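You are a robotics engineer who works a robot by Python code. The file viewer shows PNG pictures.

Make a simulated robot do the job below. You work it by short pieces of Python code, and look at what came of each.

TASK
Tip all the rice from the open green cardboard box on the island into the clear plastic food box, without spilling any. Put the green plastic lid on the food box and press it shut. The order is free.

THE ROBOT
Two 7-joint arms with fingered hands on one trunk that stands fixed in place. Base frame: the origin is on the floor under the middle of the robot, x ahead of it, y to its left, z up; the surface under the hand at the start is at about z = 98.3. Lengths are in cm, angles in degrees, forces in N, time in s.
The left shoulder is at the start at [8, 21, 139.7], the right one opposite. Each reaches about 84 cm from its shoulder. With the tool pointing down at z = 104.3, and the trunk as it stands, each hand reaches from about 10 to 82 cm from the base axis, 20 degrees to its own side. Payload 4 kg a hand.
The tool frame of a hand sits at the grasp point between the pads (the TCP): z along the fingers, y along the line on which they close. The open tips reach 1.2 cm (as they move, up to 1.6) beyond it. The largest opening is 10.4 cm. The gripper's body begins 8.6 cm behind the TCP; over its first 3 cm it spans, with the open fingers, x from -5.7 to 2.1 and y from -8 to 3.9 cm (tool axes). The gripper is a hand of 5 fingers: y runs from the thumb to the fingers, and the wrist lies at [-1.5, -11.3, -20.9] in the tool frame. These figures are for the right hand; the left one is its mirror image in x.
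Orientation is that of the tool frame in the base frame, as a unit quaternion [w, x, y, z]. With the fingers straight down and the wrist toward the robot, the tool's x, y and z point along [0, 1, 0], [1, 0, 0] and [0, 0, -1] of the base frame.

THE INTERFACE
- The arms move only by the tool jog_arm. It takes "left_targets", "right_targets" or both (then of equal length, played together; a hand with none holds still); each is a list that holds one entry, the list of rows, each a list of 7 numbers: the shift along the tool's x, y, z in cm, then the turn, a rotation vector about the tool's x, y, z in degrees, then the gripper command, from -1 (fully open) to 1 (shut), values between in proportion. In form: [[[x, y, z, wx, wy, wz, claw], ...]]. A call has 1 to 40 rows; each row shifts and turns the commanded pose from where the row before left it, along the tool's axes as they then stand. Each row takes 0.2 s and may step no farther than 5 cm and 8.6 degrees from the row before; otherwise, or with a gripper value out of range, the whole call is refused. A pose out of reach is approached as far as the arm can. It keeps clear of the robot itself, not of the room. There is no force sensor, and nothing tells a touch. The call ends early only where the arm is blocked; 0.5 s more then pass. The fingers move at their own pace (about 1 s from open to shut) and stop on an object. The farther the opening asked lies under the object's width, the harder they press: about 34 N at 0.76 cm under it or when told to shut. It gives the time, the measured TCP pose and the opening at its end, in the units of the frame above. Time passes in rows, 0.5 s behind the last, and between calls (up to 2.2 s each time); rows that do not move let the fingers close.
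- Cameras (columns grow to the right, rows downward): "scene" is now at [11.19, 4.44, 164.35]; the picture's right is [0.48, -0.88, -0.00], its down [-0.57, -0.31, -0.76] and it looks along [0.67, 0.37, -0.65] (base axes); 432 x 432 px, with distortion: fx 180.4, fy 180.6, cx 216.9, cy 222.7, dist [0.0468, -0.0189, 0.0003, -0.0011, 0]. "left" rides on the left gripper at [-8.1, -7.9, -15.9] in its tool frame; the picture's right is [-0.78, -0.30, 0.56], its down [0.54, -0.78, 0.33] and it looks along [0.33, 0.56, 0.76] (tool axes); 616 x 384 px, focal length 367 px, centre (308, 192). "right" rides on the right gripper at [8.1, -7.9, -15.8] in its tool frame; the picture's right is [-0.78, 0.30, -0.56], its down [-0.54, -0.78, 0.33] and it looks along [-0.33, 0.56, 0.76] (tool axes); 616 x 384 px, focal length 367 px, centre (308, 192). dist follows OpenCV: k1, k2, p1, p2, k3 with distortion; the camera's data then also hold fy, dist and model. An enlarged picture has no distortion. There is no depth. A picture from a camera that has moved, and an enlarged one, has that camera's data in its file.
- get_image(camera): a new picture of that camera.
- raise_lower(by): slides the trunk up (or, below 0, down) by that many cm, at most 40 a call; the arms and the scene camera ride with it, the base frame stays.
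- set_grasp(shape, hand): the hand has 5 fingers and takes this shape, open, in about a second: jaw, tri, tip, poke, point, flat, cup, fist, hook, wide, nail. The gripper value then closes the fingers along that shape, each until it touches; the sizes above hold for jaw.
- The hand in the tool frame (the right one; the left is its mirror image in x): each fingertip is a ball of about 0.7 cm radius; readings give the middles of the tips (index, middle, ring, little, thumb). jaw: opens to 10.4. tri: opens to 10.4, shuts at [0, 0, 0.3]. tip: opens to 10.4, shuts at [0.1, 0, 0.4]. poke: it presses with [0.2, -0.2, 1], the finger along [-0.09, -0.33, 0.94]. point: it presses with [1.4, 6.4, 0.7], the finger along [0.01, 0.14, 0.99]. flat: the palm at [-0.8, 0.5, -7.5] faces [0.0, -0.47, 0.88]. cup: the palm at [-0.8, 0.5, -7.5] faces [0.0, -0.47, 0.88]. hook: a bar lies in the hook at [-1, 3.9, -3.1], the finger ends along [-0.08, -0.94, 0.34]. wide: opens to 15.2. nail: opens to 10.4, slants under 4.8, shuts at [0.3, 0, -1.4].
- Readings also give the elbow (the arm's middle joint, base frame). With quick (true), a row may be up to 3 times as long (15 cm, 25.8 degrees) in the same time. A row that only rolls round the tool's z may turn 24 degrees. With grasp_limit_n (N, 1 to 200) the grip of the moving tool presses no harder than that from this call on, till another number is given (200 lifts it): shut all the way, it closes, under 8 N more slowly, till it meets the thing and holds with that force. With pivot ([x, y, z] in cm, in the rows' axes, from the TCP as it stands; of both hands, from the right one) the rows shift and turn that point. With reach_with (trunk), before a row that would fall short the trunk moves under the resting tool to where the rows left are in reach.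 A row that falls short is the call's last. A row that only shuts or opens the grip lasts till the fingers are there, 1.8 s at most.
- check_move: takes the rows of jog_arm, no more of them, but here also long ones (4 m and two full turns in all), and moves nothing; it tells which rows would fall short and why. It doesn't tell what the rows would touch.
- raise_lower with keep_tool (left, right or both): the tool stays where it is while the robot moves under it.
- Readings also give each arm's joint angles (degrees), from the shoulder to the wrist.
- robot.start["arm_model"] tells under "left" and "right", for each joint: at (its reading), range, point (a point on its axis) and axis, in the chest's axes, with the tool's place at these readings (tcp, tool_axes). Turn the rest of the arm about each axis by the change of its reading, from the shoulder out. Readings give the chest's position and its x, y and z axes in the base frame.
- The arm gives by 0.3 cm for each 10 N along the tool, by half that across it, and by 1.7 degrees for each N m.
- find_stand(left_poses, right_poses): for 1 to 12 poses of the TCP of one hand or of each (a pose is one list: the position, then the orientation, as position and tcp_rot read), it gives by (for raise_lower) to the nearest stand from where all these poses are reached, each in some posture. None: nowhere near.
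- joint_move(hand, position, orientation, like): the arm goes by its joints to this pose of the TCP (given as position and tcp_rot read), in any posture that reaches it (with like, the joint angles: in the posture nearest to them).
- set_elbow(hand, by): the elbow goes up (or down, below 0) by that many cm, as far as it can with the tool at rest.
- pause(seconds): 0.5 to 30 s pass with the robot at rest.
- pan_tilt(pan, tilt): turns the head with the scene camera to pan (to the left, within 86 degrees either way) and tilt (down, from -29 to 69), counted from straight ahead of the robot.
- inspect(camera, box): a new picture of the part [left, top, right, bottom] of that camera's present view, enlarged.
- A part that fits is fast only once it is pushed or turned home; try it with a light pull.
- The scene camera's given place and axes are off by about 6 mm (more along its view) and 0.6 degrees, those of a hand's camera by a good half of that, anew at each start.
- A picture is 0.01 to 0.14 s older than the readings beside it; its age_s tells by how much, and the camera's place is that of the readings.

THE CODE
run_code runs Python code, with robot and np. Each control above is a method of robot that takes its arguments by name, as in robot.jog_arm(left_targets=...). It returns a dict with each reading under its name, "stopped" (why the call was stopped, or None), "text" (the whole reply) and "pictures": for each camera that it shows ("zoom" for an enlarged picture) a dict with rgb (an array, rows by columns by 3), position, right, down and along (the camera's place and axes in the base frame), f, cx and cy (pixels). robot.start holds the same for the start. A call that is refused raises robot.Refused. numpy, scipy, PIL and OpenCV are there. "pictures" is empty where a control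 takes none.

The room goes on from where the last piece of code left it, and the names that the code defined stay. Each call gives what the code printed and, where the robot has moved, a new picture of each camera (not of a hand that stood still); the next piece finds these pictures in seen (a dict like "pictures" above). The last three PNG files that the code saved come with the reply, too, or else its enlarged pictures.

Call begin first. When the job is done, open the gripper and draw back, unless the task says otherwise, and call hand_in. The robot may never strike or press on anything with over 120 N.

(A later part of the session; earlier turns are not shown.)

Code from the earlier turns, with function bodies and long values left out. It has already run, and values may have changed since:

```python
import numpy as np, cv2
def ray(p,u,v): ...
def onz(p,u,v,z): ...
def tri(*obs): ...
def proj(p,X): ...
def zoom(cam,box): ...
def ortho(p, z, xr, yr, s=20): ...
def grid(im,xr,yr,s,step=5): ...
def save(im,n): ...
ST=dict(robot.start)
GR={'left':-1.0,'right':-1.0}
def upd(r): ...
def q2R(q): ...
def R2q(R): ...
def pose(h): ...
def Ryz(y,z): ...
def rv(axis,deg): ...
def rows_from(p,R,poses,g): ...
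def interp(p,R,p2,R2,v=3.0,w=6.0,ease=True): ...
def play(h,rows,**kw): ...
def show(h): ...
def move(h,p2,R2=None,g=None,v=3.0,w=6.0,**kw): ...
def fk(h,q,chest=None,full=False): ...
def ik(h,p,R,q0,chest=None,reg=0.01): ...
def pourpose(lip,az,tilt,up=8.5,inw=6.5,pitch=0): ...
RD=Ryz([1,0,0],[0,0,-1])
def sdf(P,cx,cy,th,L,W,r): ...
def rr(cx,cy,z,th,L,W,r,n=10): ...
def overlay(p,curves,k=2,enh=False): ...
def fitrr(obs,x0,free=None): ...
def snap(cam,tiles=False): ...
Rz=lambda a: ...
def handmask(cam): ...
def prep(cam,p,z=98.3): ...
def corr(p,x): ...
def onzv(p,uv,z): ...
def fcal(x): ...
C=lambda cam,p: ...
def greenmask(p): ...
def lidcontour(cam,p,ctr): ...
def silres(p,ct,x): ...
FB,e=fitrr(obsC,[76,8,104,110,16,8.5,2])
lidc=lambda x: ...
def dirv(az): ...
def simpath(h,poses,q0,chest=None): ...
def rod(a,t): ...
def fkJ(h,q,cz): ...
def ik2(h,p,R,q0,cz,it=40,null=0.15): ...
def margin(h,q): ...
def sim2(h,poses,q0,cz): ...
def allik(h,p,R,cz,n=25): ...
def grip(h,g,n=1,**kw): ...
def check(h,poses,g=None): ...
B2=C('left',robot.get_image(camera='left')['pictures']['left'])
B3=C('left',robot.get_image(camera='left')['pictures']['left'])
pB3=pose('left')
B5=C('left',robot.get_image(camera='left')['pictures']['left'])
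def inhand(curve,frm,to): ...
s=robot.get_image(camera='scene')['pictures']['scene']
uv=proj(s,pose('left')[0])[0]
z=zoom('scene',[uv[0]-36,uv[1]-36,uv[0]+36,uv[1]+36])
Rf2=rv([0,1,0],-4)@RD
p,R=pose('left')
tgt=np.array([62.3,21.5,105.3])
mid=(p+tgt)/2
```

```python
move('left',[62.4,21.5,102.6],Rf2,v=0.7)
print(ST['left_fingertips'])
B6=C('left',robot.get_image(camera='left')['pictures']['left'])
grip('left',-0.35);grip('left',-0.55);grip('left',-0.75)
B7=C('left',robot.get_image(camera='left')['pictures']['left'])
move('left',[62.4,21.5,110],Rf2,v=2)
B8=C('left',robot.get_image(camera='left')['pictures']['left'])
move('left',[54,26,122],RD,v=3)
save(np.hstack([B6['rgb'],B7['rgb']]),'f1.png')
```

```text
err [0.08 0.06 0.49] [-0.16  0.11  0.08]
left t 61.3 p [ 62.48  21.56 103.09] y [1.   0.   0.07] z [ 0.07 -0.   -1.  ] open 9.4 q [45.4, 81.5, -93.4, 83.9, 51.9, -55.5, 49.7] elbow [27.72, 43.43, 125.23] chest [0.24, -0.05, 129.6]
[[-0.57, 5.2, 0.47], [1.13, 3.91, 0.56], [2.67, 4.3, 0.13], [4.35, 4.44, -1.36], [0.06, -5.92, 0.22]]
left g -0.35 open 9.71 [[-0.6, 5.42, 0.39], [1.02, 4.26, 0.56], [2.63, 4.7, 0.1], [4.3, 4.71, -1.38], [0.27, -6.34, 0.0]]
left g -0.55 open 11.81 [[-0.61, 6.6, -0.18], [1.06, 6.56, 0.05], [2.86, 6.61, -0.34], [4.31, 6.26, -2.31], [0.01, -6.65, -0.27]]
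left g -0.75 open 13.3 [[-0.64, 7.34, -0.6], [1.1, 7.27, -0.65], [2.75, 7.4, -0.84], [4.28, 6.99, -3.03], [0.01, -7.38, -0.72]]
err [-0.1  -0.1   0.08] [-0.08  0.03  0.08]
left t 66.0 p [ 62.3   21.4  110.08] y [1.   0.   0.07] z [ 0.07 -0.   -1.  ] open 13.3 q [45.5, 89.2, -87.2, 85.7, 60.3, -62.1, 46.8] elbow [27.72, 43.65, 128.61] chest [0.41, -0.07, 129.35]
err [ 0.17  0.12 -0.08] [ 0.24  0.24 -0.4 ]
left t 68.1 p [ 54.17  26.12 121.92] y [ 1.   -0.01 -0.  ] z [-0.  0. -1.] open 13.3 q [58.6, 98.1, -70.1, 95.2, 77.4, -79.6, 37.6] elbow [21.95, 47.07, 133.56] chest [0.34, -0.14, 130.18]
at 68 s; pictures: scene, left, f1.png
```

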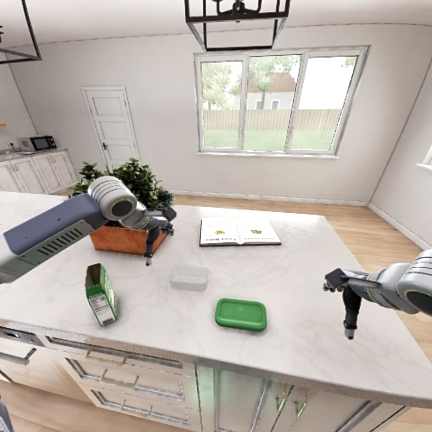

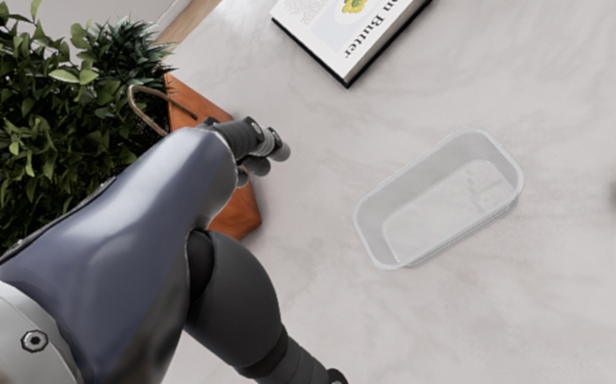

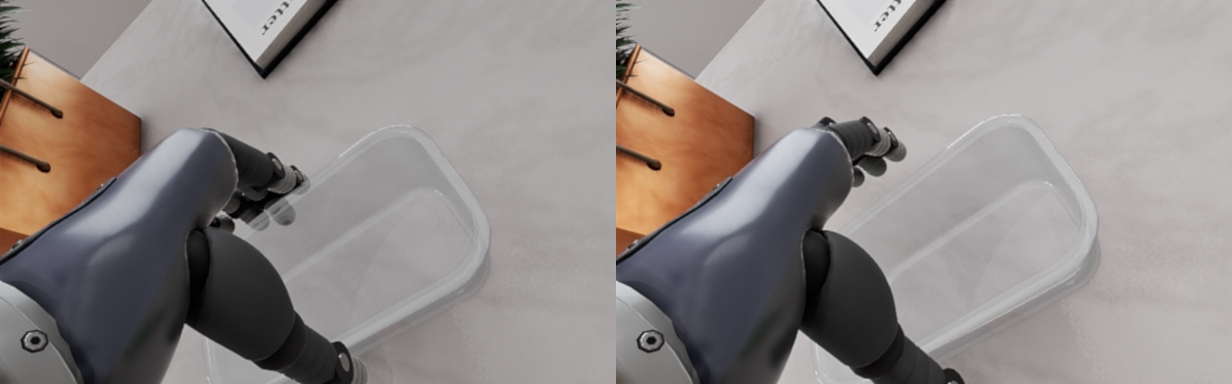

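```python
def zoomat(cam,X,half):
    p=robot.get_image(camera=cam)['pictures'][cam];uv=proj(p,X)[0];H,W=p['rgb'].shape[:2]
    hx=half;hy=half*H/W
    x0=np.clip(uv[0]-hx,0,W-2*hx);y0=np.clip(uv[1]-hy,0,H-2*hy)
    return C(cam,zoom(cam,[x0,y0,x0+2*hx,y0+2*hy]))
FB0=FB.copy();FB=np.array([62.2,21,103.9,90,16.3,9.3,2.7])
D1=zoomat('left',[62.2,21,102.5],130)
upd(robot.set_grasp(shape='jaw',hand='left'));GR['left']=-1
move('left',[45,38,128],RD,v=3)
move('right',[52,2,118],Rz(30)@rv([0,1,0],-5)@RD,v=4,w=8)
D2=zoomat('right',[62.2,21,102.5],150)
save(overlay(D1,[rr(*FB)],2,True),'f1.png');save(overlay(D2,[rr(*FB)],2,True),'f2.png')
```

```text
err [ 0.02  0.03 -0.14] [-0.41 -0.08 -0.32]
left t 71.8 p [ 45.02  38.03 127.86] y [ 1.   -0.01  0.  ] z [ 0.   -0.01 -1.  ] open 9.82 q [82.0, 97.5, -55.0, 97.3, 91.3, -88.0, 18.1] elbow [10.51, 50.68, 132.91] chest [0.31, -0.0, 130.06]
err [0.  0.2 0.2] [-0.6   0.06 -0.08]
right t 74.0 p [ 52.    2.2 118.2] y [0.86 0.5  0.08] z [ 0.07  0.03 -1.  ] open 10.38 q [21.0, 86.5, -70.7, 95.9, -120.1, 78.5, -138.1] elbow [34.88, -33.33, 128.14] chest [0.34, 0.24, 130.65]
at 74 s; pictures: scene, right, left, f1.png, f2.png
```

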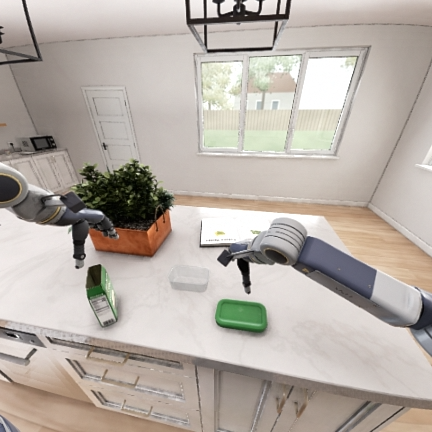

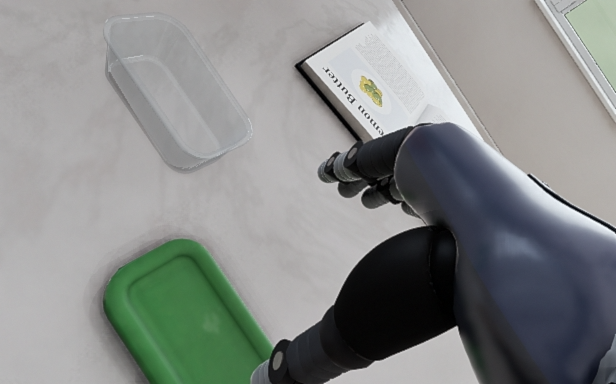

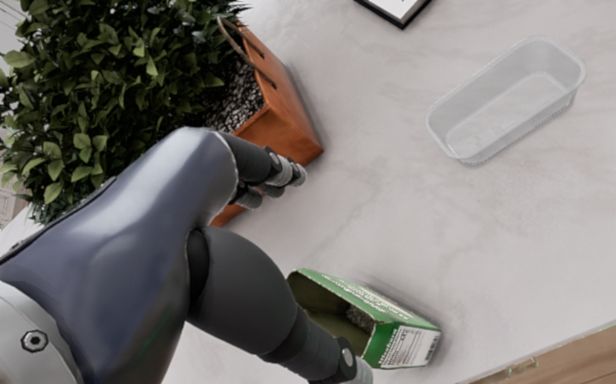

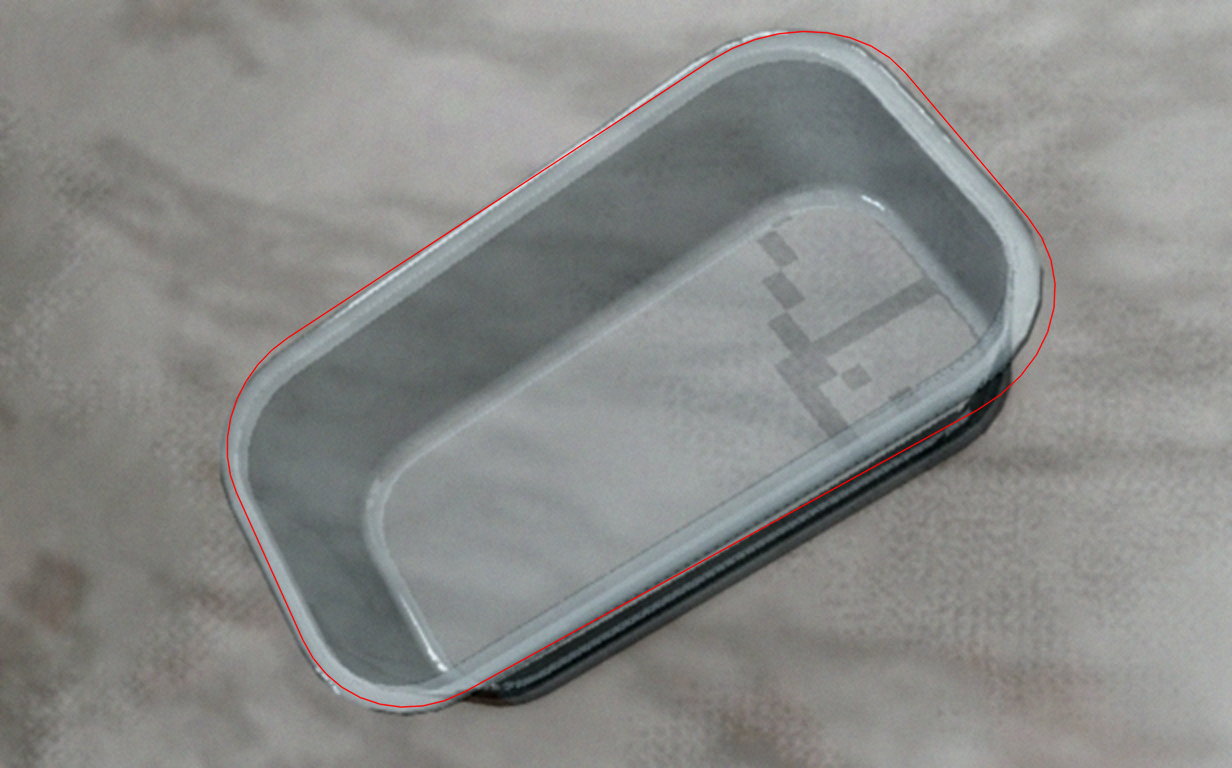

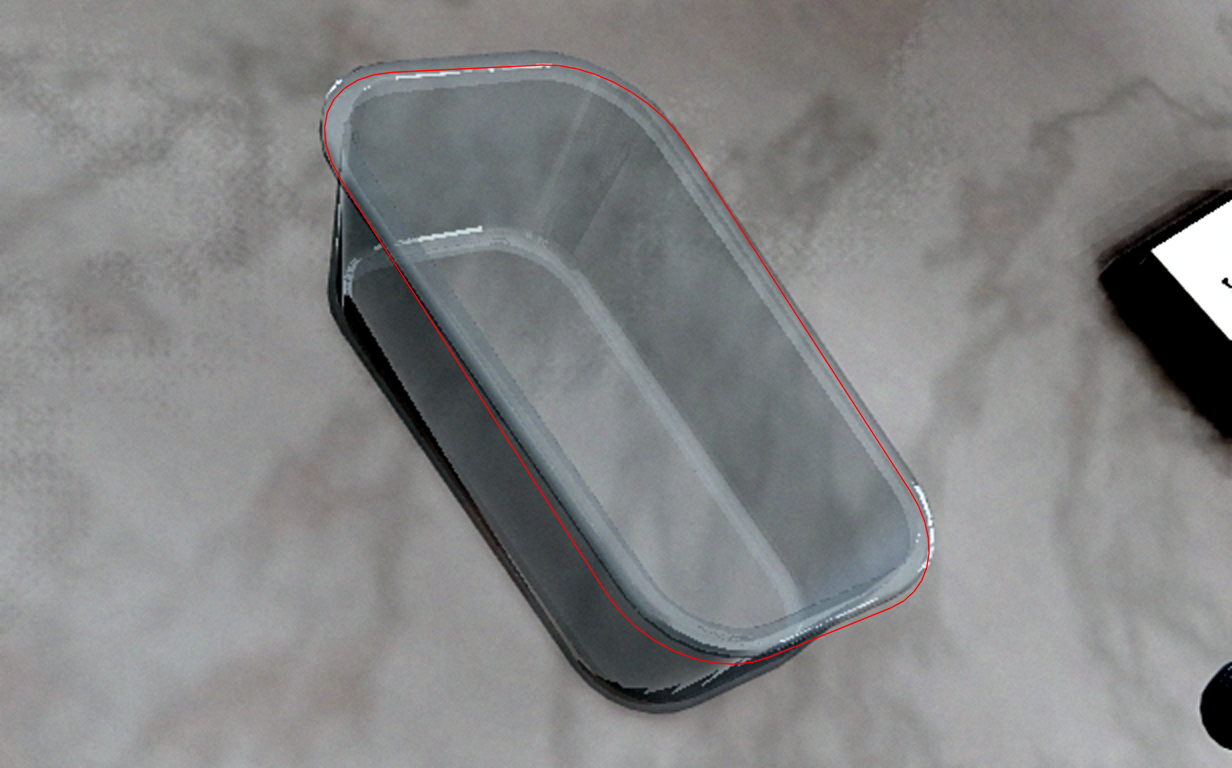

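```python
move('right',[48,-16,120],RD,v=4,w=8)
move('left',[46,48,128],RD,v=3)
E1=zoomat('left',[46,44.5,108],130)
move('left',[40,33,126],Rz(10)@rv([1,0,0],15)@RD,v=3)
E2=zoomat('left',[46,44.5,108],130)
def cuboid(near,az,L,W,z0,z1):
    d=dirv(az);n=dirv(az+90);b=np.r_[near,0.]
    c=[b+n*W/2,b+n*W/2+d*L,b-n*W/2+d*L,b-n*W/2]
    lo=np.array([x+[0,0,z0] for x in c]);hi=np.array([x+[0,0,z1] for x in c])
    return [lo,hi,np.array([lo[0],hi[0],hi[3],lo[3]]),np.array([lo[1],hi[1],hi[2],lo[2]])]
cb=cuboid([42.2,41.7],38,10.2,4.2,98.4,115.8)
save(overlay(E1,cb),'f1.png');save(overlay(E2,cb),'f2.png')
```

```text
err [-0.04 -0.21 -0.22] [ 0.73 -0.24  0.  ]
right t 75.7 p [ 47.96 -16.21 119.78] y [ 1. -0.  0.] z [ 0.    0.01 -1.  ] open 10.38 q [46.4, 88.8, -63.0, 111.7, -114.6, 96.8, -122.3] elbow [27.27, -43.94, 127.79] chest [0.29, 0.09, 129.56]
err [-0.17  0.07  0.06] [0.   0.32 0.16]
left t 77.4 p [ 45.83  48.07 128.06] y [ 1.    0.   -0.01] z [-0.01 -0.   -1.  ] open 9.82 q [83.0, 95.5, -54.5, 80.4, 90.3, -89.1, -0.7] elbow [10.03, 50.86, 131.65] chest [0.27, 0.2, 129.91]
err [ 0.22 -0.13 -0.08] [ 0.37 -0.32  0.1 ]
left t 79.8 p [ 40.22  32.87 125.92] y [0.98 0.18 0.01] z [-0.04  0.26 -0.96] open 9.82 q [75.9, 103.1, -54.2, 117.7, 79.6, -102.7, 44.2] elbow [13.47, 50.03, 135.52] chest [0.3, 0.15, 129.89]
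at 80 s; pictures: scene, right, left, f1.png, f2.png
```

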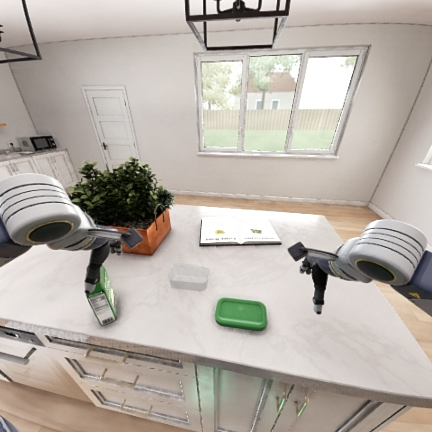

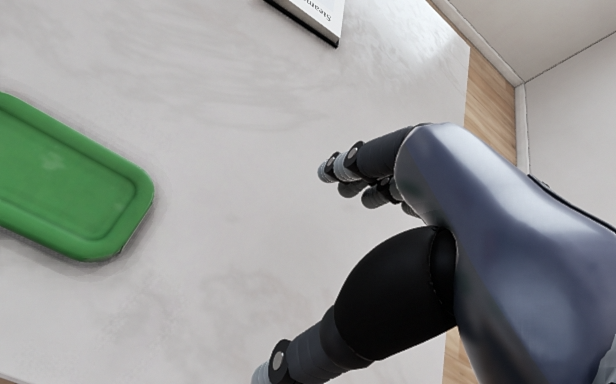

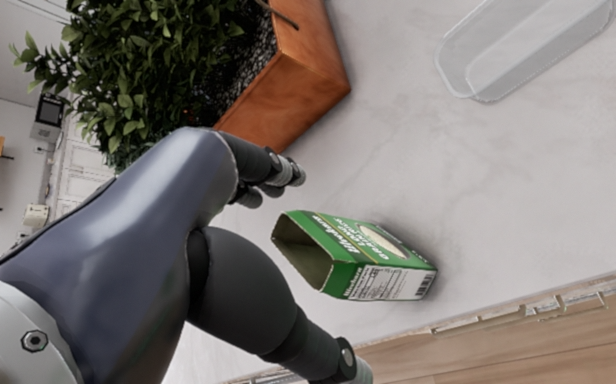

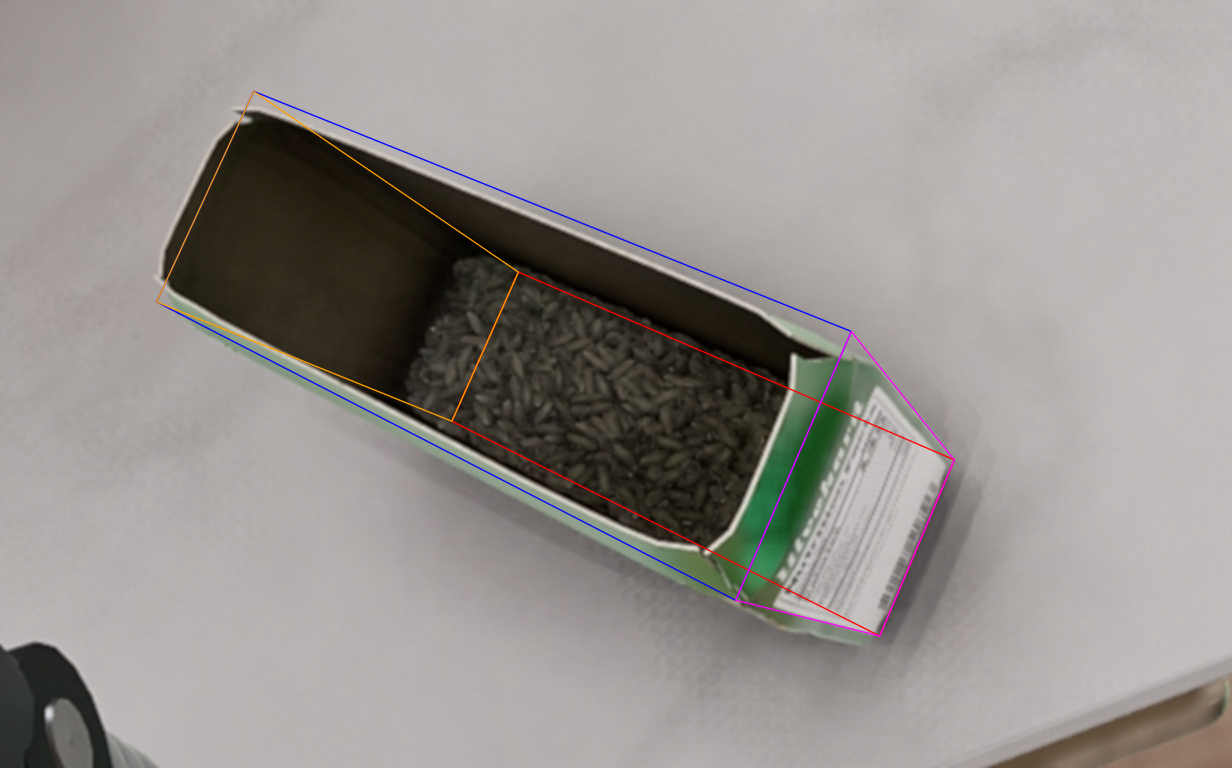

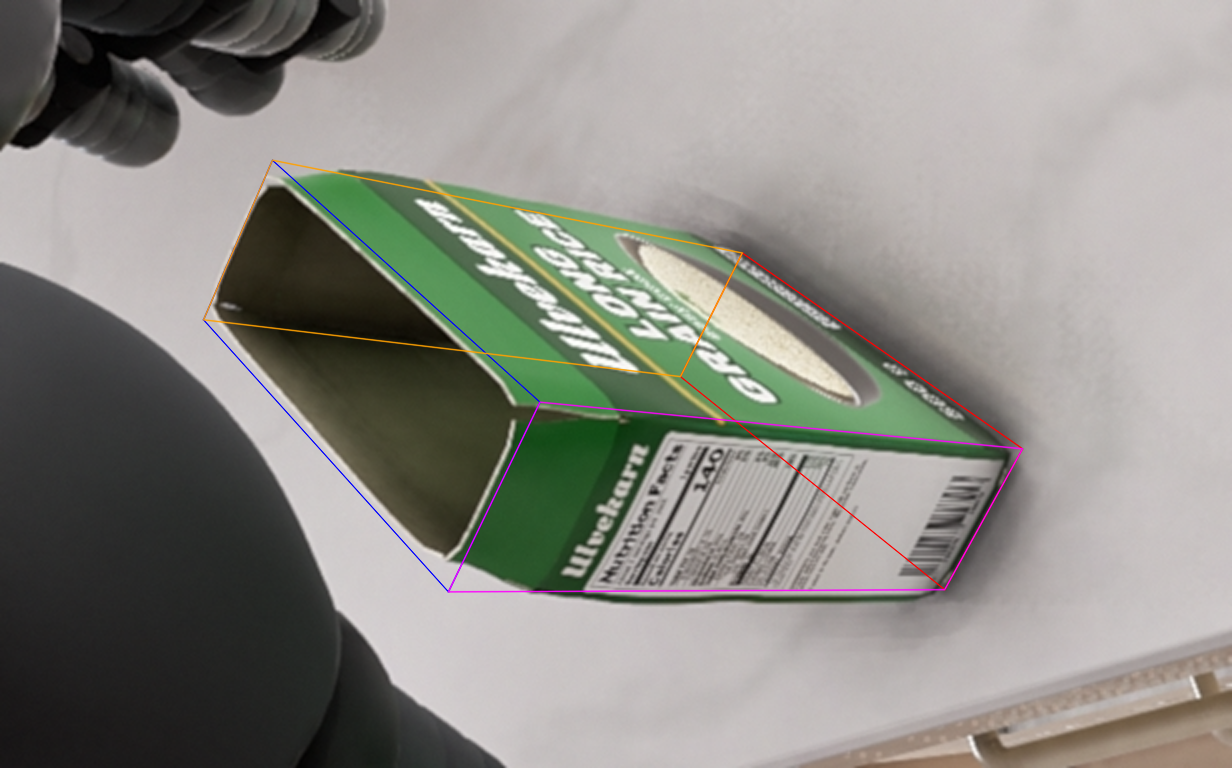

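```python
upd(robot.raise_lower(by=7));show('left')
move('right',[46,-32,128],RD,v=4,w=8)
near=np.array([42.15,41.8,0]);azb=38;pitch=8
yb=dirv(azb+90)
Rg=rv(yb,pitch)@Ryz(yb,dirv(azb))
pg=near+dirv(azb)*5.0+[0,0,106.8]
cz=ST['chest position'][2]
back=[(pg,Rg),(pg-dirv(azb)*7,Rg),(pg-dirv(azb)*7+[0,0,8],Rg),(pg-dirv(azb)*5+[0,0,16],Rg),(pg-dirv(azb)*2+[0,0,24],Rg)]
for q0 in ([43,4,-42,100,103,76,-20],[60,12,-65,90,100,76,-10]):
    Q,E,EL=sim2('left',back,np.array(q0,float),cz);print(Q.round(),E,EL.round())
# forward: lift and carry to the pour
lip=np.array([62.3,23.5,106.5])
pp=[pourpose(lip,-89,t,up=9,inw=5.3,pitch=pitch) for t in range(45,151,15)]
way=[(pg+[0,0,6],Rg)]+interp(pg+[0,0,6],Rg,[52,40,114],Rz(-80)@Rg,5,10,False)+interp(np.array([52,40,114]),Rz(-80)@Rg,pp[0][0]+[0,0,4],pp[0][1],5,10,False)+pp
Q2,E2,EL2=sim2('left',way,Q[0],cz)
for a,b,c,w_ in zip(Q2,E2,EL2,way):print(a.round(),round(b,1),c.round(),np.round(w_[0]))
```

```text
left t 81.2 p [ 40.17  32.9  132.95] y [0.98 0.18 0.01] z [-0.04  0.26 -0.96] open 9.82 q [75.8, 103.1, -53.9, 117.3, 79.8, -103.0, 44.1] elbow [14.02, 49.92, 142.11] chest [0.27, 0.04, 136.6]
err [ 0.   -0.07  0.05] [0.   0.16 0.  ]
right t 83.5 p [ 46.   -32.07 128.05] y [ 1.  0. -0.] z [-0.  0. -1.] open 10.38 q [71.7, 84.0, -54.8, 108.3, -105.3, 93.7, -150.8] elbow [15.48, -49.55, 132.03] chest [0.21, 0.08, 136.26]
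[[ 45.   1. -41.  89.  98.  72.  -7.]
 [ 45. -14. -41.  98.  87.  70.  -5.]
 [ 46. -10. -46. 111.  93.  75. -21.]
 [ 46.   7. -51. 118. 105.  89. -38.]
 [ 38.  28. -43. 118. 117. 100. -51.]] [0.   0.   0.   0.   0.01] [[  7.  21. 106.]
 [  1.  16. 107.]
 [  2.  17. 107.]
 [  9.  24. 106.]
 [ 17.  30. 109.]]
[[ 65.   2. -63.  89.  99.  73.  -7.]
 [ 66. -20. -53.  98.  79.  61.  -3.]
 [ 70. -18. -63. 111.  86.  65. -21.]
 [106. -20. -98. 118.  91.  64. -41.]
 [106. -65. -94. 121.  69.  29. -55.]] [ 0.    0.    0.    0.32 10.93] [[  7.  22. 106.]
 [  2.  11. 109.]
 [  3.  12. 108.]
 [  9.  11. 108.]
 [ 14.  -6. 123.]]
[ 62.   6. -63.  98. 105.  78. -18.] 0.0 [  8.  24. 106.] [ 46.  45. 113.]
[ 70.  -4. -59. 104. 102.  56. -23.] 0.0 [  5.  18. 106.] [ 47.  44. 113.]
[ 71. -11. -50. 107. 108.  37. -32.] 0.0 [  4.  15. 107.] [ 48.  44. 113.]
[ 66. -12. -39. 110. 128.  23. -51.] 0.0 [  4.  14. 107.] [ 48.  43. 113.]
[ 40.  -9. -10. 110. 163.  18. -80.] 0.2 [  3.  17. 107.] [ 49.  42. 113.]
[-39. -18.  63. 109. 163.  18. -75.] 6.5 [ -0.  25. 108.] [ 50.  42. 114.]
[-61. -39.  71. 105. 160.  12. -38.] 0.0 [ -3.  37. 113.] [ 51.  41. 114.]
[-68. -49.  73. 100. 150.   1. -18.] 0.0 [ -3.  42. 117.] [ 51.  41. 114.]
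[-72. -51.  79.  93. 140. -13.  -6.] 0.0 [ -1.  43. 118.] [ 52.  40. 114.]
[-78. -53.  83.  89. 130. -19.  -0.] 0.0 [  1.  44. 118.] [ 53.  39. 113.]
[-85. -54.  88.  84. 121. -26.   3.] 0.0 [  4.  45. 119.] [ 55.  38. 112.]
[-92. -55.  94.  79. 114. -33.   4.] 0.0 [  7.  45. 119.] [ 56.  37. 111.]
[-99. -56.  99.  74. 109. -40.   3.] 0.0 [ 10.  46. 119.] [ 58.  36. 111.]
[-106.  -59.  103.   68.  106.  -46.    0.] 0.4 [ 13.  46. 121.] [ 59.  35. 110.]
[-106.  -65.   98.   63.  111.  -47.   -4.] 6.1 [ 14.  48. 123.] [ 61.  35. 109.]
[-106.  -65.  100.   58.  106.  -52.   -6.] 11.7 [ 14.  48. 123.] [ 62.  34. 108.]
[-106.  -65.   95.   55.  112.  -48.  -12.] 12.7 [ 14.  48. 124.] [ 62.  34. 104.]
[-106.  -65.  100.   67.   84.  -51.    5.] 12.1 [ 14.  48. 123.] [ 62.  34. 107.]
[-106.  -65.  103.   77.   62.  -59.   19.] 14.2 [ 14.  47. 123.] [ 62.  34. 109.]
[-106.  -65.  104.   86.   45.  -71.   28.] 18.5 [ 14.  47. 123.] [ 62.  32. 112.]
[-106.  -65.  102.   94.   32.  -87.   35.] 24.9 [ 14.  47. 123.] [ 62.  31. 114.]
[-106.  -65.   99.  100.   21. -106.   39.] 33.4 [ 14.  48. 123.] [ 62.  29. 116.]
[-106.  -65.   93.  102.    8. -114.   38.] 38.7 [ 14.  48. 124.] [ 62.  26. 117.]
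[-106.  -60.   90.  101.  -14. -114.   21.] 41.6 [ 13.  47. 121.] [ 62.  23. 117.]
at 84 s; pictures: scene, right, left
```

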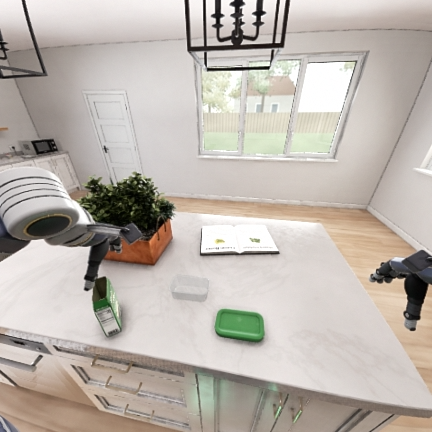

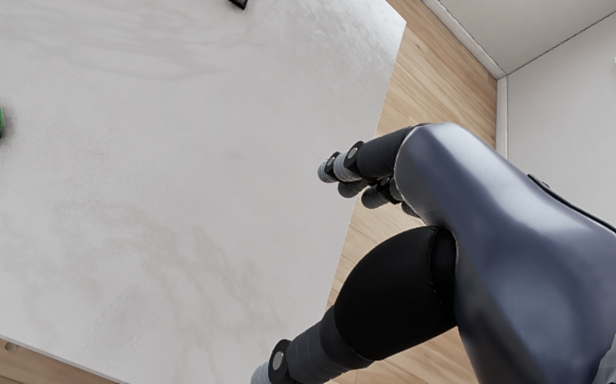

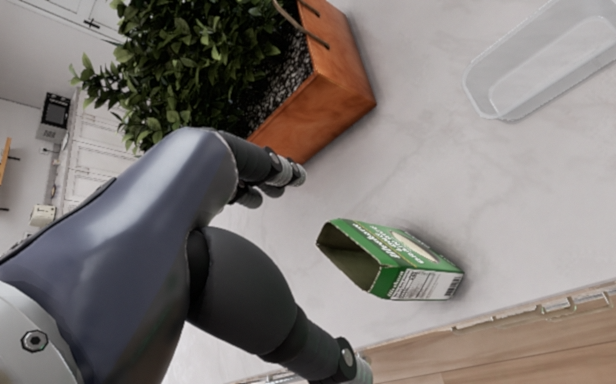

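```python
def boxR(az,tilt,pitch): 
    y=dirv(az+90);return rv(y,tilt+pitch)@Ryz(y,dirv(az))
def chain(ws,v=5,w=10):
    out=[]
    for (a,Ra),(b,Rb) in zip(ws[:-1],ws[1:]):out+=interp(np.array(a,float),Ra,b,Rb,v,w,False)
    return out
def wrist(p,R,h='left'):return np.array(p)+R@np.array([1.5 if h=='left' else -1.5,-11.3,-20.9])
for cz in(136,128):
 for pitch in(8,):
  Rg=boxR(38,0,pitch)
  pp=[pourpose(lip,-89,t,up=9,inw=5.3,pitch=pitch) for t in range(60,151,15)]
  ws=[(pg,Rg),(pg+[0,0,9],Rg),([58,36,120],boxR(10,15,pitch)),([62,30,120],boxR(-30,30,pitch)),([62,32,117],boxR(-65,45,pitch)),(pp[0][0]+[0,0,4],pp[0][1])]
  way=[ws[0]]+chain(ws,6,15)+pp
  for q0 in ([75,12,-80,100,-70,-85,160],[75,12,-80,100,110,85,-20]):
    Q2,E2,EL2=sim2('left',way,np.array(q0,float),cz);print(cz,pitch)
    for a,b,c,w_ in zip(Q2,E2,EL2,way):print('  ',a.round(),round(b,1),c.round(),np.round(w_[0]),wrist(*w_).round())
```

```text
8. 103. -70. -84. 157.] 0.0 [  9.  27. 107.] [ 46.  45. 116.] [ 37.  23. 117.]
   [ 56.  17. -64. 105. -60. -84. 148.] 0.0 [ 11.  29. 107.] [ 50.  42. 117.] [ 37.  22. 120.]
   [ 48.  24. -59. 106. -49. -85. 139.] 0.0 [ 14.  31. 108.] [ 54.  39. 119.] [ 39.  21. 123.]
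   [ 42.  31. -53. 104. -36. -85. 131.] 0.0 [ 18.  32. 110.] [ 58.  36. 120.] [ 40.  21. 127.]
   [ 45.  32. -52. 107. -23. -78. 117.] 0.0 [ 17.  33. 110.] [ 59.  34. 120.] [ 40.  24. 128.]
   [ 48.  36. -50. 106.  -7. -73. 103.] 0.0 [ 18.  34. 111.] [ 61.  32. 120.] [ 40.  26. 130.]
   [ 50.  42. -49. 102.  11. -71.  90.] 0.0 [ 19.  36. 113.] [ 62.  30. 120.] [ 41.  29. 132.]
   [ 55.  45. -50.  98.  27. -67.  74.] 0.0 [ 19.  39. 114.] [ 62.  31. 119.] [ 42.  33. 132.]
   [ 57.  50. -51.  91.  42. -66.  57.] 0.0 [ 19.  41. 116.] [ 62.  31. 118.] [ 44.  37. 132.]
   [ 58.  56. -51.  83.  56. -67.  40.] 0.0 [ 20.  42. 118.] [ 62.  32. 117.] [ 46.  40. 133.]
   [ 56.  58. -53.  74.  63. -66.  21.] 0.0 [ 20.  43. 119.] [ 62.  33. 114.] [ 48.  42. 131.]
   [ 54.  61. -55.  65.  69. -67.   3.] 0.0 [ 22.  43. 121.] [ 62.  34. 111.] [ 51.  43. 129.]
   [ 54.  57. -57.  63.  68. -63.   0.] 0.0 [ 21.  42. 119.] [ 62.  34. 107.] [ 51.  43. 125.]
   [ 53.  63. -63.  72.  55. -66.  11.] 0.0 [ 22.  43. 122.] [ 62.  34. 109.] [ 51.  37. 130.]
   [ 49.  68. -69.  78.  43. -72.  20.] 0.0 [ 25.  43. 124.] [ 62.  32. 112.] [ 51.  31. 133.]
   [ 43.  74. -76.  81.  34. -81.  27.] 0.0 [ 28.  42. 127.] [ 62.  31. 114.] [ 51.  24. 134.]
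   [ 34.  79. -83.  80.  27. -89.  30.] 0.0 [ 31.  39. 130.] [ 62.  29. 116.] [ 51.  17. 133.]
   [ 24.  81. -91.  76.  21. -97.  31.] 0.0 [ 34.  35. 132.] [ 62.  26. 117.] [ 51.  10. 130.]
   [  14.   81.  -99.   68.   16. -103.   30.] 0.0 [ 36.  30. 132.] [ 62.  23. 117.] [ 51.   4. 126.]
136 8
   [ 80.   6. -81.  89. 102.  77.  -6.] 0.0 [  7.  24. 106.] [ 46.  45. 107.] [ 37.  23. 108.]
   [ 74.   8. -76.  97. 106.  80. -15.] 0.0 [  7.  25. 106.] [ 46.  45. 111.] [ 37.  23. 113.]
   [ 67.  13. -71. 103. 111.  85. -22.] 0.0 [  9.  27. 107.] [ 46.  45. 116.] [ 37.  23. 117.]
   [ 58.  19. -67. 105. 121.  86. -31.] 0.0 [ 11.  30. 107.] [ 50.  42. 117.] [ 37.  22. 120.]
   [ 50.  25. -61. 106. 132.  86. -40.] 0.0 [ 14.  31. 109.] [ 54.  39. 119.] [ 39.  21. 123.]
   [ 42.  31. -53. 104. 144.  85. -49.] 0.0 [ 18.  32. 110.] [ 58.  36. 120.] [ 40.  21. 127.]
   [ 43.  31. -49. 107. 156.  77. -65.] 0.0 [ 17.  32. 110.] [ 59.  34. 120.] [ 40.  24. 128.]
   [ 29.  28. -24. 106. 163.  71. -90.] 2.5 [ 19.  28. 109.] [ 61.  32. 120.] [ 40.  26. 130.]
   [  -9.   35.   29.  103.  163.   73. -128.] 5.7 [ 23.  18. 110.] [ 62.  30. 120.] [ 41.  29. 132.]
   [ -26.   59.   70.   98.  163.   75. -171.] 1.6 [ 30.   8. 120.] [ 62.  31. 119.] [ 42.  33. 132.]
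   [ -16.   57.   62.   92.  163.   85. -171.] 5.6 [ 31.  12. 119.] [ 62.  31. 118.] [ 44.  37. 132.]
   [  -8.   57.   55.   85.  163.   91. -171.] 9.2 [ 32.  16. 119.] [ 62.  32. 117.] [ 46.  40. 133.]
   [  -1.   53.   47.   80.  163.   91. -171.] 14.0 [ 31.  19. 117.] [ 62.  33. 114.] [ 48.  42. 131.]
   [   6.   49.   38.   76.  163.   89. -171.] 18.6 [ 30.  22. 115.] [ 62.  34. 111.] [ 51.  43. 129.]
   [   6.   44.   38.   76.  163.   84. -171.] 19.8 [ 28.  22. 113.] [ 62.  34. 107.] [ 51.  43. 125.]
   [  11.   43.   17.   81.  163.   84. -171.] 16.5 [ 27.  24. 113.] [ 62.  34. 109.] [ 51.  37. 130.]
   [  15.   44.   -3.   83.  163.   86. -171.] 12.4 [ 27.  26. 113.] [ 62.  32. 112.] [ 51.  31. 133.]
   [  18.   48.  -22.   83.  163.   89. -171.] 8.1 [ 28.  28. 114.] [ 62.  31. 114.] [ 51.  24. 134.]
   [  19.   52.  -39.   81.  163.   93. -171.] 4.2 [ 29.  29. 116.] [ 62.  29. 116.] [ 51.  17. 133.]
   [  16.   57.  -55.   76.  163.   98. -171.] 1.3 [ 31.  29. 119.] [ 62.  26. 117.] [ 51.  10. 130.]
   [  11.   61.  -67.   68.  160.  102. -171.] 0.1 [ 33.  28. 121.] [ 62.  23. 117.] [ 51.   4. 126.]
128 8
   [ 69.  12. -73. 102. -70. -85. 159.] 0.0 [ 8. 27. 99.] [ 46.  45. 107.] [ 37.  23. 108.]
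   [ 61.  17. -66. 107. -66. -89. 152.] 0.0 [10. 29. 99.] [ 46.  45. 111.] [ 37.  23. 113.]
   [ 53.  23. -58. 111. -62. -94. 144.] 0.0 [ 13.  30. 100.] [ 46.  45. 116.] [ 37.  23. 117.]
   [ 45.  28. -52. 112. -53. -94. 135.] 0.0 [ 16.  31. 101.] [ 50.  42. 117.] [ 37.  22. 120.]
   [ 38.  34. -46. 110. -43. -94. 127.] 0.0 [ 20.  32. 103.] [ 54.  39. 119.] [ 39.  21. 123.]
   [ 32.  41. -40. 107. -32. -94. 120.] 0.0 [ 23.  32. 105.] [ 58.  36. 120.] [ 40.  21. 127.]
   [ 34.  42. -37. 109. -18. -89. 107.] 0.0 [ 23.  33. 105.] [ 59.  34. 120.] [ 40.  24. 128.]
   [ 36.  45. -34. 108.  -3. -86.  95.] 0.0 [ 24.  34. 106.] [ 61.  32. 120.] [ 40.  26. 130.]
   [ 38.  50. -32. 103.  14. -85.  84.] 0.0 [ 25.  35. 107.] [ 62.  30. 120.] [ 41.  29. 132.]
   [ 43.  52. -32.  98.  27. -82.  69.] 0.0 [ 24.  37. 108.] [ 62.  31. 119.] [ 42.  33. 132.]
   [ 46.  56. -32.  91.  40. -81.  54.] 0.0 [ 24.  39. 110.] [ 62.  31. 118.] [ 44.  37. 132.]
   [ 47.  60. -33.  82.  51. -82.  40.] 0.0 [ 24.  40. 112.] [ 62.  32. 117.] [ 46.  40. 133.]
   [ 48.  62. -36.  75.  57. -81.  22.] 0.0 [ 24.  41. 113.] [ 62.  33. 114.] [ 48.  42. 131.]
   [ 48.  65. -39.  67.  61. -81.   6.] 0.0 [ 25.  41. 114.] [ 62.  34. 111.] [ 51.  43. 129.]
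   [ 48.  60. -41.  66.  60. -77.   3.] 0.0 [ 24.  41. 112.] [ 62.  34. 107.] [ 51.  43. 125.]
   [ 47.  66. -48.  73.  51. -81.  10.] 0.0 [ 25.  42. 115.] [ 62.  34. 109.] [ 51.  37. 130.]
   [ 44.  72. -55.  78.  43. -85.  15.] 0.0 [ 27.  42. 118.] [ 62.  32. 112.] [ 51.  31. 133.]
   [ 39.  78. -63.  80.  35. -91.  19.] 0.0 [ 30.  41. 121.] [ 62.  31. 114.] [ 51.  24. 134.]
   [ 32.  84. -72.  80.  29. -97.  22.] 0.0 [ 32.  38. 124.] [ 62.  29. 116.] [ 51.  17. 133.]
   [  24.   87.  -82.   77.   24. -102.   23.] 0.0 [ 35.  35. 127.] [ 62.  26. 117.] [ 51.  10. 130.]
   [  15.   89.  -93.   71.   19. -107.   22.] 0.0 [ 37.  31. 128.] [ 62.  23. 117.] [ 51.   4. 126.]
128 8
   [ 70.  13. -75. 102. 111.  85. -20.] 0.0 [ 8. 28. 99.] [ 46.  45. 107.] [ 37.  23. 108.]
   [ 62.  18. -68. 107. 115.  90. -28.] 0.0 [10. 29. 99.] [ 46.  45. 111.] [ 37.  23. 113.]
   [ 54.  24. -61. 111. 118.  95. -36.] 0.0 [ 13.  31. 100.] [ 46.  45. 116.] [ 37.  23. 117.]
   [ 46.  29. -54. 112. 127.  95. -44.] 0.0 [ 16.  32. 101.] [ 50.  42. 117.] [ 37.  22. 120.]
   [ 38.  34. -46. 110. 137.  94. -53.] 0.0 [ 20.  32. 103.] [ 54.  39. 119.] [ 39.  21. 123.]
   [ 30.  40. -37. 107. 147.  93. -62.] 0.0 [ 23.  31. 104.] [ 58.  36. 120.] [ 40.  21. 127.]
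   [ 28.  39. -28. 109. 158.  87. -77.] 0.0 [ 23.  30. 104.] [ 59.  34. 120.] [ 40.  24. 128.]
   [   8.   39.    1.  108.  163.   83. -104.] 1.0 [ 25.  24. 104.] [ 61.  32. 120.] [ 40.  26. 130.]
   [ -15.   52.   37.  103.  163.   84. -137.] 0.4 [ 30.  14. 108.] [ 62.  30. 120.] [ 41.  29. 132.]
   [ -18.   63.   53.   98.  163.   87. -162.] 0.0 [ 32.  11. 113.] [ 62.  31. 119.] [ 42.  33. 132.]
   [ -12.   66.   53.   91.  163.   94. -171.] 2.3 [ 34.  14. 115.] [ 62.  31. 118.] [ 44.  37. 132.]
   [  -4.   67.   49.   83.  163.   99. -171.] 6.4 [ 35.  18. 115.] [ 62.  32. 117.] [ 46.  40. 133.]
   [   2.   64.   44.   78.  163.  100. -171.] 11.6 [ 34.  20. 113.] [ 62.  33. 114.] [ 48.  42. 131.]
   [   7.   60.   37.   74.  163.   99. -171.] 16.5 [ 33.  23. 112.] [ 62.  34. 111.] [ 51.  43. 129.]
   [   6.   55.   38.   75.  163.   94. -171.] 17.6 [ 32.  22. 110.] [ 62.  34. 107.] [ 51.  43. 125.]
   [  10.   54.   19.   80.  163.   95. -171.] 15.4 [ 31.  24. 109.] [ 62.  34. 109.] [ 51.  37. 130.]
   [  13.   55.    0.   82.  163.   96. -171.] 12.7 [ 31.  26. 109.] [ 62.  32. 112.] [ 51.  31. 133.]
   [  16.   58.  -18.   83.  163.   98. -171.] 9.7 [ 31.  28. 111.] [ 62.  31. 114.] [ 51.  24. 134.]
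   [  16.   62.  -35.   81.  163.  101. -171.] 6.9 [ 32.  29. 113.] [ 62.  29. 116.] [ 51.  17. 133.]
   [  15.   67.  -51.   77.  163.  105. -171.] 4.7 [ 34.  29. 115.] [ 62.  26. 117.] [ 51.  10. 130.]
   [  11.   71.  -66.   72.  163.  108. -171.] 3.1 [ 35.  28. 117.] [ 62.  23. 117.] [ 51.   4. 126.]
at 84 s; pictures: none, as the robot has not moved
```

```python
pitch=10
move('left',[50,28,136],RD,v=4,w=8)
upd(robot.raise_lower(by=130-ST['chest position'][2]));show('left')
cz=130
P1=np.array([54,33,127.]);R1=boxR(10,15,pitch)
q,e,P=ik2('left',P1,R1,np.array([45,48,-50,110,-30,-95,115.]),cz,it=26);print(q,e,P[3])
r=upd(robot.joint_move(hand='left',position=[float(x) for x in P1],orientation=R2q(R1),like=[float(x) for x in q]));show('left')
Rg=boxR(38,0,pitch)
pre=pg-dirv(38)*7
pp=[pourpose(lip,-89,t,up=9,inw=5.3,pitch=pitch) for t in range(60,151,30)]
fwd=[(pg+[0,0,9],Rg),([58,36,120],boxR(10,15,pitch)),([62,30,120],boxR(-30,30,pitch)),([62,32,117],boxR(-65,45,pitch)),(pp[0][0]+[0,0,4],pp[0][1])]+pp
check('left',[([42,34,124],boxR(30,5,pitch)),(pre+[0,0,10],Rg),(pre,Rg),(pg,Rg)]+fwd)
```

```text
err [0.   0.09 0.15] [-0.16 -0.16 -0.16]
left t 85.0 p [ 50.    28.09 136.15] y [ 1. -0.  0.] z [ 0. -0. -1.] open 9.82 q [61.7, 100.4, -54.5, 95.2, 82.5, -93.4, 33.8] elbow [20.77, 47.84, 140.94] chest [0.22, -0.11, 136.64]
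left t 86.4 p [ 50.01  27.91 129.53] y [ 1. -0.  0.] z [ 0. -0. -1.] open 9.82 q [61.7, 100.6, -54.6, 95.2, 82.6, -93.3, 33.9] elbow [20.52, 47.9, 134.31] chest [0.34, -0.05, 129.98]
[  31.45   52.73  -44.42  114.44  -25.8  -113.04  117.05] 0.00014198222573395572 [ 26.93  34.18 110.79]
left t 90.1 p [ 53.97  32.87 126.97] y [-0.18  0.98  0.  ] z [ 0.89  0.16 -0.43] open 9.82 q [51.6, 90.7, -77.5, 114.6, 22.7, -115.7, 161.2] elbow [24.96, 45.59, 129.08] chest [0.31, 0.01, 129.12]
left hand would fall short: row 1, 2, 3, 4, 5, 6 (row 1: joint 6, 7 at its end (1 is at the shoulder); short by 10.9 cm and 20.0 degrees; another posture of the arm reaches the last pose; with reach_with the robot looks for a place from which the rows are in reach)
left fingertips at the last pose, as now bent (base frame): [[68.0, 23.7, 116.4], [68.3, 24.3, 118.0], [68.3, 24.6, 119.7], [68.0, 23.3, 121.7], [56.3, 23.6, 116.9]]
at 90 s; pictures: scene, right, left
```

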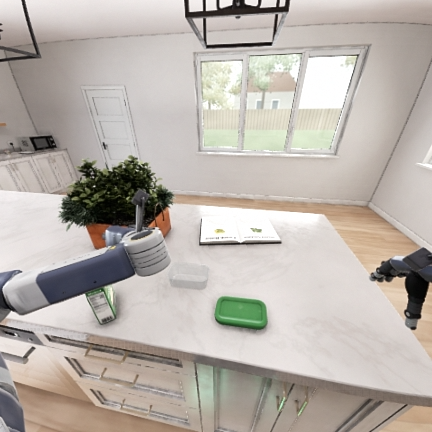

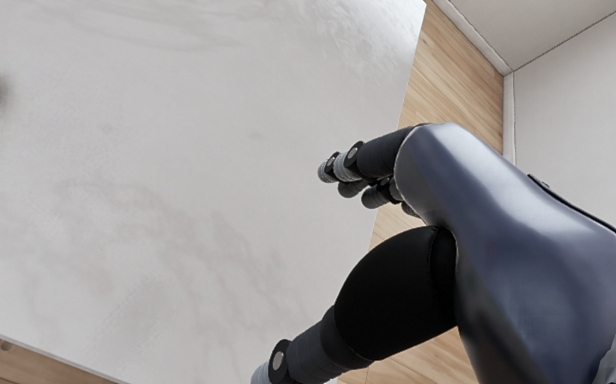

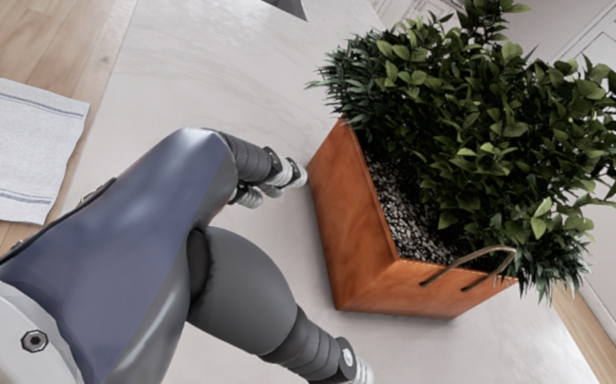

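```python
move('left',[54,33,123],R1,v=2)
r=upd(robot.set_elbow(hand='left',by=-20));print(r['text'][:300]);show('left')
check('left',[([42,34,122],boxR(30,5,pitch)),(pre+[0,0,10],Rg),(pre,Rg),(pg,Rg)]+fwd)
```

```text
err [ 0.11  0.11 -0.23] [0.07 0.18 0.12]
left t 90.9 p [ 54.11  33.11 122.77] y [-0.18  0.98  0.  ] z [ 0.89  0.16 -0.43] open 9.82 q [52.7, 86.1, -85.7, 115.7, 17.4, -113.1, 166.6] elbow [24.41, 46.03, 127.6] chest [0.38, -0.07, 129.67]
t: 92.6
left_position: [54.17, 32.92, 123.05]
left_tcp_rot: [0.535, -0.072, 0.84, 0.048]
left_opening: 9.82
left_shape: jaw
left_fingertips: [[-0.53, 5.72, 0.3], [1.07, 5.99, 0.32], [2.81, 5.98, 0.0], [4.3, 5.66, -1.85], [-0.02, -6.05, 0.14]]
left_joint angles: [33.3, 43.9, -46.9, 115.8, -30.7, -107
left t 92.6 p [ 54.17  32.92 123.05] y [-0.17  0.99  0.  ] z [ 0.89  0.16 -0.42] open 9.82 q [33.3, 43.9, -46.9, 115.8, -30.7, -107.1, 118.9] elbow [23.59, 33.45, 107.42] chest [0.28, -0.09, 129.94]
every row is in reach
left fingertips at the last pose, as now bent (base frame): [[67.9, 23.8, 116.3], [68.2, 24.3, 117.9], [68.2, 24.7, 119.6], [67.9, 23.4, 121.7], [56.2, 23.7, 116.9]]
at 93 s; pictures: scene, left
```

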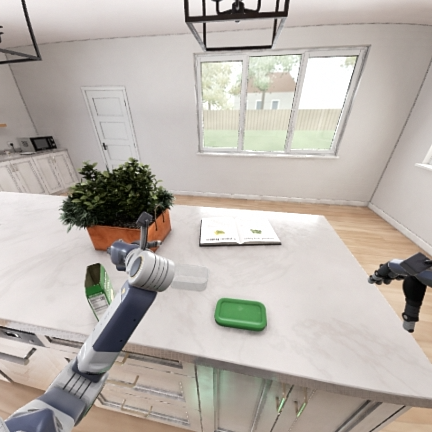

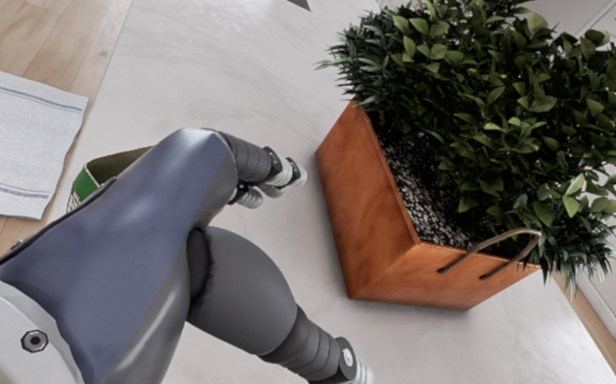

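```python
move('left',[46,32,124.5],boxR(22,10,pitch),v=2.5,w=5)
pre=pg-dirv(38)*7.5
move('left',pre+[0,0,13],Rg,v=2.5,w=5)
G1=C('left',robot.get_image(camera='left')['pictures']['left'])
move('left',pre+[0,0,3],Rg,v=2.5,w=5)
cb=cuboid(near[:2],38,10.2,4.5,98.4,115.8)
G2=C('left',robot.get_image(camera='left')['pictures']['left'])
save(overlay(G2,cb),'f1.png')
```

```text
err [-0.13  0.21 -0.06] [-0.21 -0.21  0.07]
left t 94.3 p [ 45.87  32.21 124.44] y [-0.38  0.93 -0.  ] z [ 0.87  0.35 -0.34] open 9.82 q [16.8, 34.2, -38.0, 125.2, -59.7, -114.7, 112.0] elbow [22.66, 26.44, 104.12] chest [0.31, -0.08, 129.85]
err [0.1  0.09 0.  ] [-0.29  0.27 -0.38]
left t 96.0 p [ 40.28  40.35 119.8 ] y [-0.61  0.79 -0.  ] z [ 0.78  0.6  -0.18] open 9.82 q [23.4, 9.7, -31.7, 125.5, -75.7, -94.3, 130.4] elbow [10.71, 23.11, 99.87] chest [0.28, -0.08, 129.84]
err [-0.07 -0.18  0.01] [ 0.12 -0.25  0.29]
left t 97.7 p [ 40.11  40.08 109.81] y [-0.62  0.78 -0.  ] z [ 0.77  0.61 -0.17] open 9.82 q [25.0, -6.5, -29.1, 114.6, -82.2, -81.9, 153.8] elbow [2.74, 19.78, 100.61] chest [0.16, 0.04, 129.91]
at 98 s; pictures: scene, left, f1.png
```

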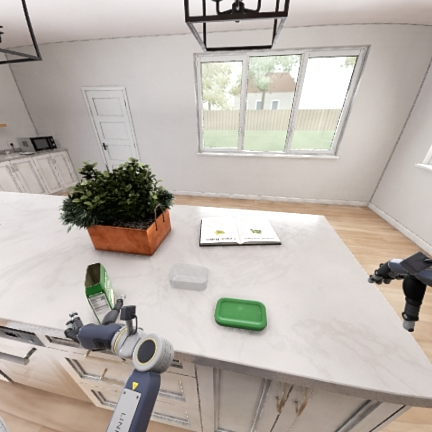

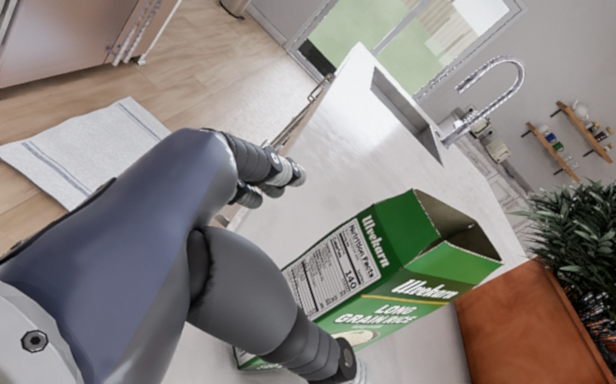

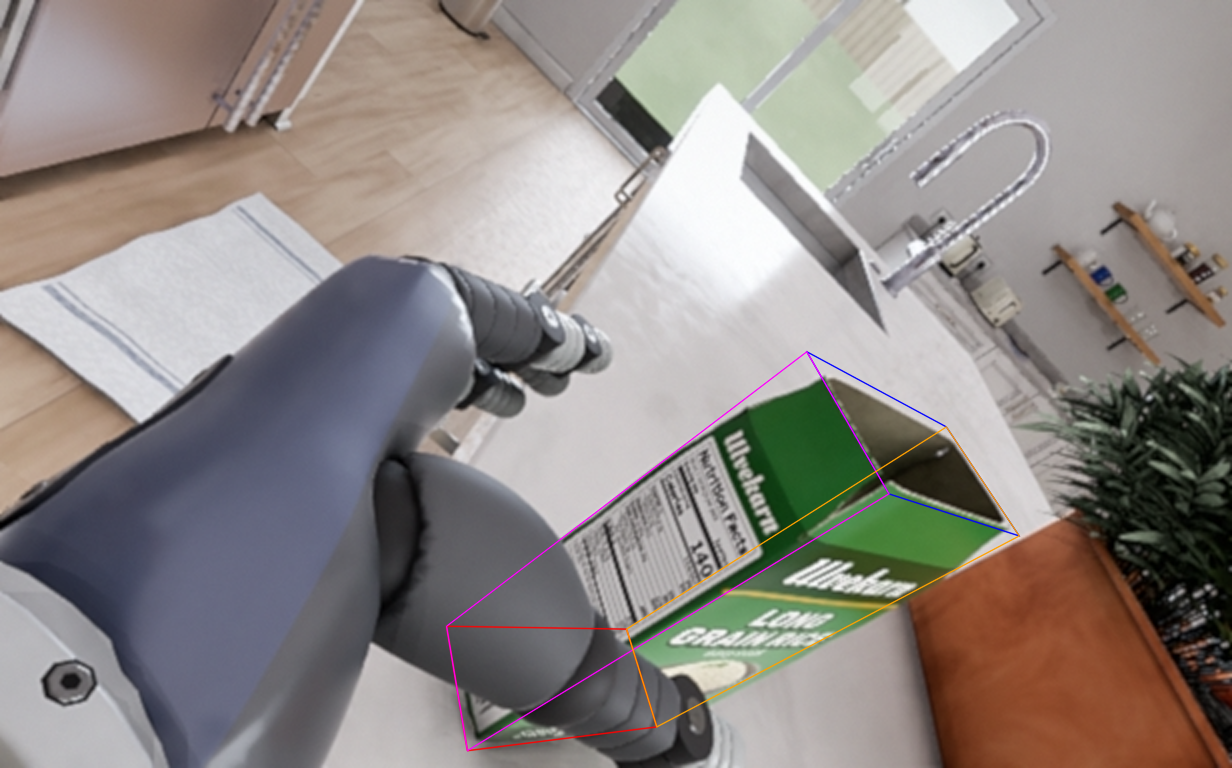

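```python
pg=near+dirv(38)*4.9+[0,0,106.8]
check('left',[(pg-dirv(38)*4+[0,0,0.5],Rg),(pg,Rg)]+fwd)
move('left',pg-dirv(38)*4+[0,0,0.5],Rg,v=1.5)
move('left',pg,Rg,v=1.0)
G3=C('left',robot.get_image(camera='left')['pictures']['left'])
save(overlay(G3,cb),'f1.png')
upd(robot.pan_tilt(pan=30,tilt=42))
z=zoomat('scene',[42,36,107],55);save(z['rgb'],'f2.png')
```

```text
every row is in reach
left fingertips at the last pose, as now bent (base frame): [[68.0, 23.7, 116.2], [68.3, 24.3, 117.8], [68.3, 24.6, 119.5], [68.1, 23.3, 121.6], [56.3, 23.6, 116.8]]
err [ 0.09  0.16 -0.02] [ 0.12 -0.1  -0.16]
left t 99.2 p [ 42.95  42.51 107.28] y [-0.61  0.79  0.  ] z [ 0.78  0.6  -0.17] open 9.82 q [27.0, -2.9, -26.5, 107.1, -79.6, -77.0, 157.2] elbow [4.7, 20.19, 99.7] chest [0.18, 0.04, 129.91]
err [-0.11  0.01  0.05] [ 0.12 -0.1  -0.16]
left t 100.7 p [ 45.9   44.83 106.85] y [-0.61  0.79  0.  ] z [ 0.78  0.6  -0.17] open 9.82 q [28.1, 3.4, -24.9, 100.8, -76.4, -75.0, 157.5] elbow [7.48, 21.63, 100.3] chest [0.2, 0.06, 129.91]
at 102 s; pictures: scene, left, f1.png, f2.png
```

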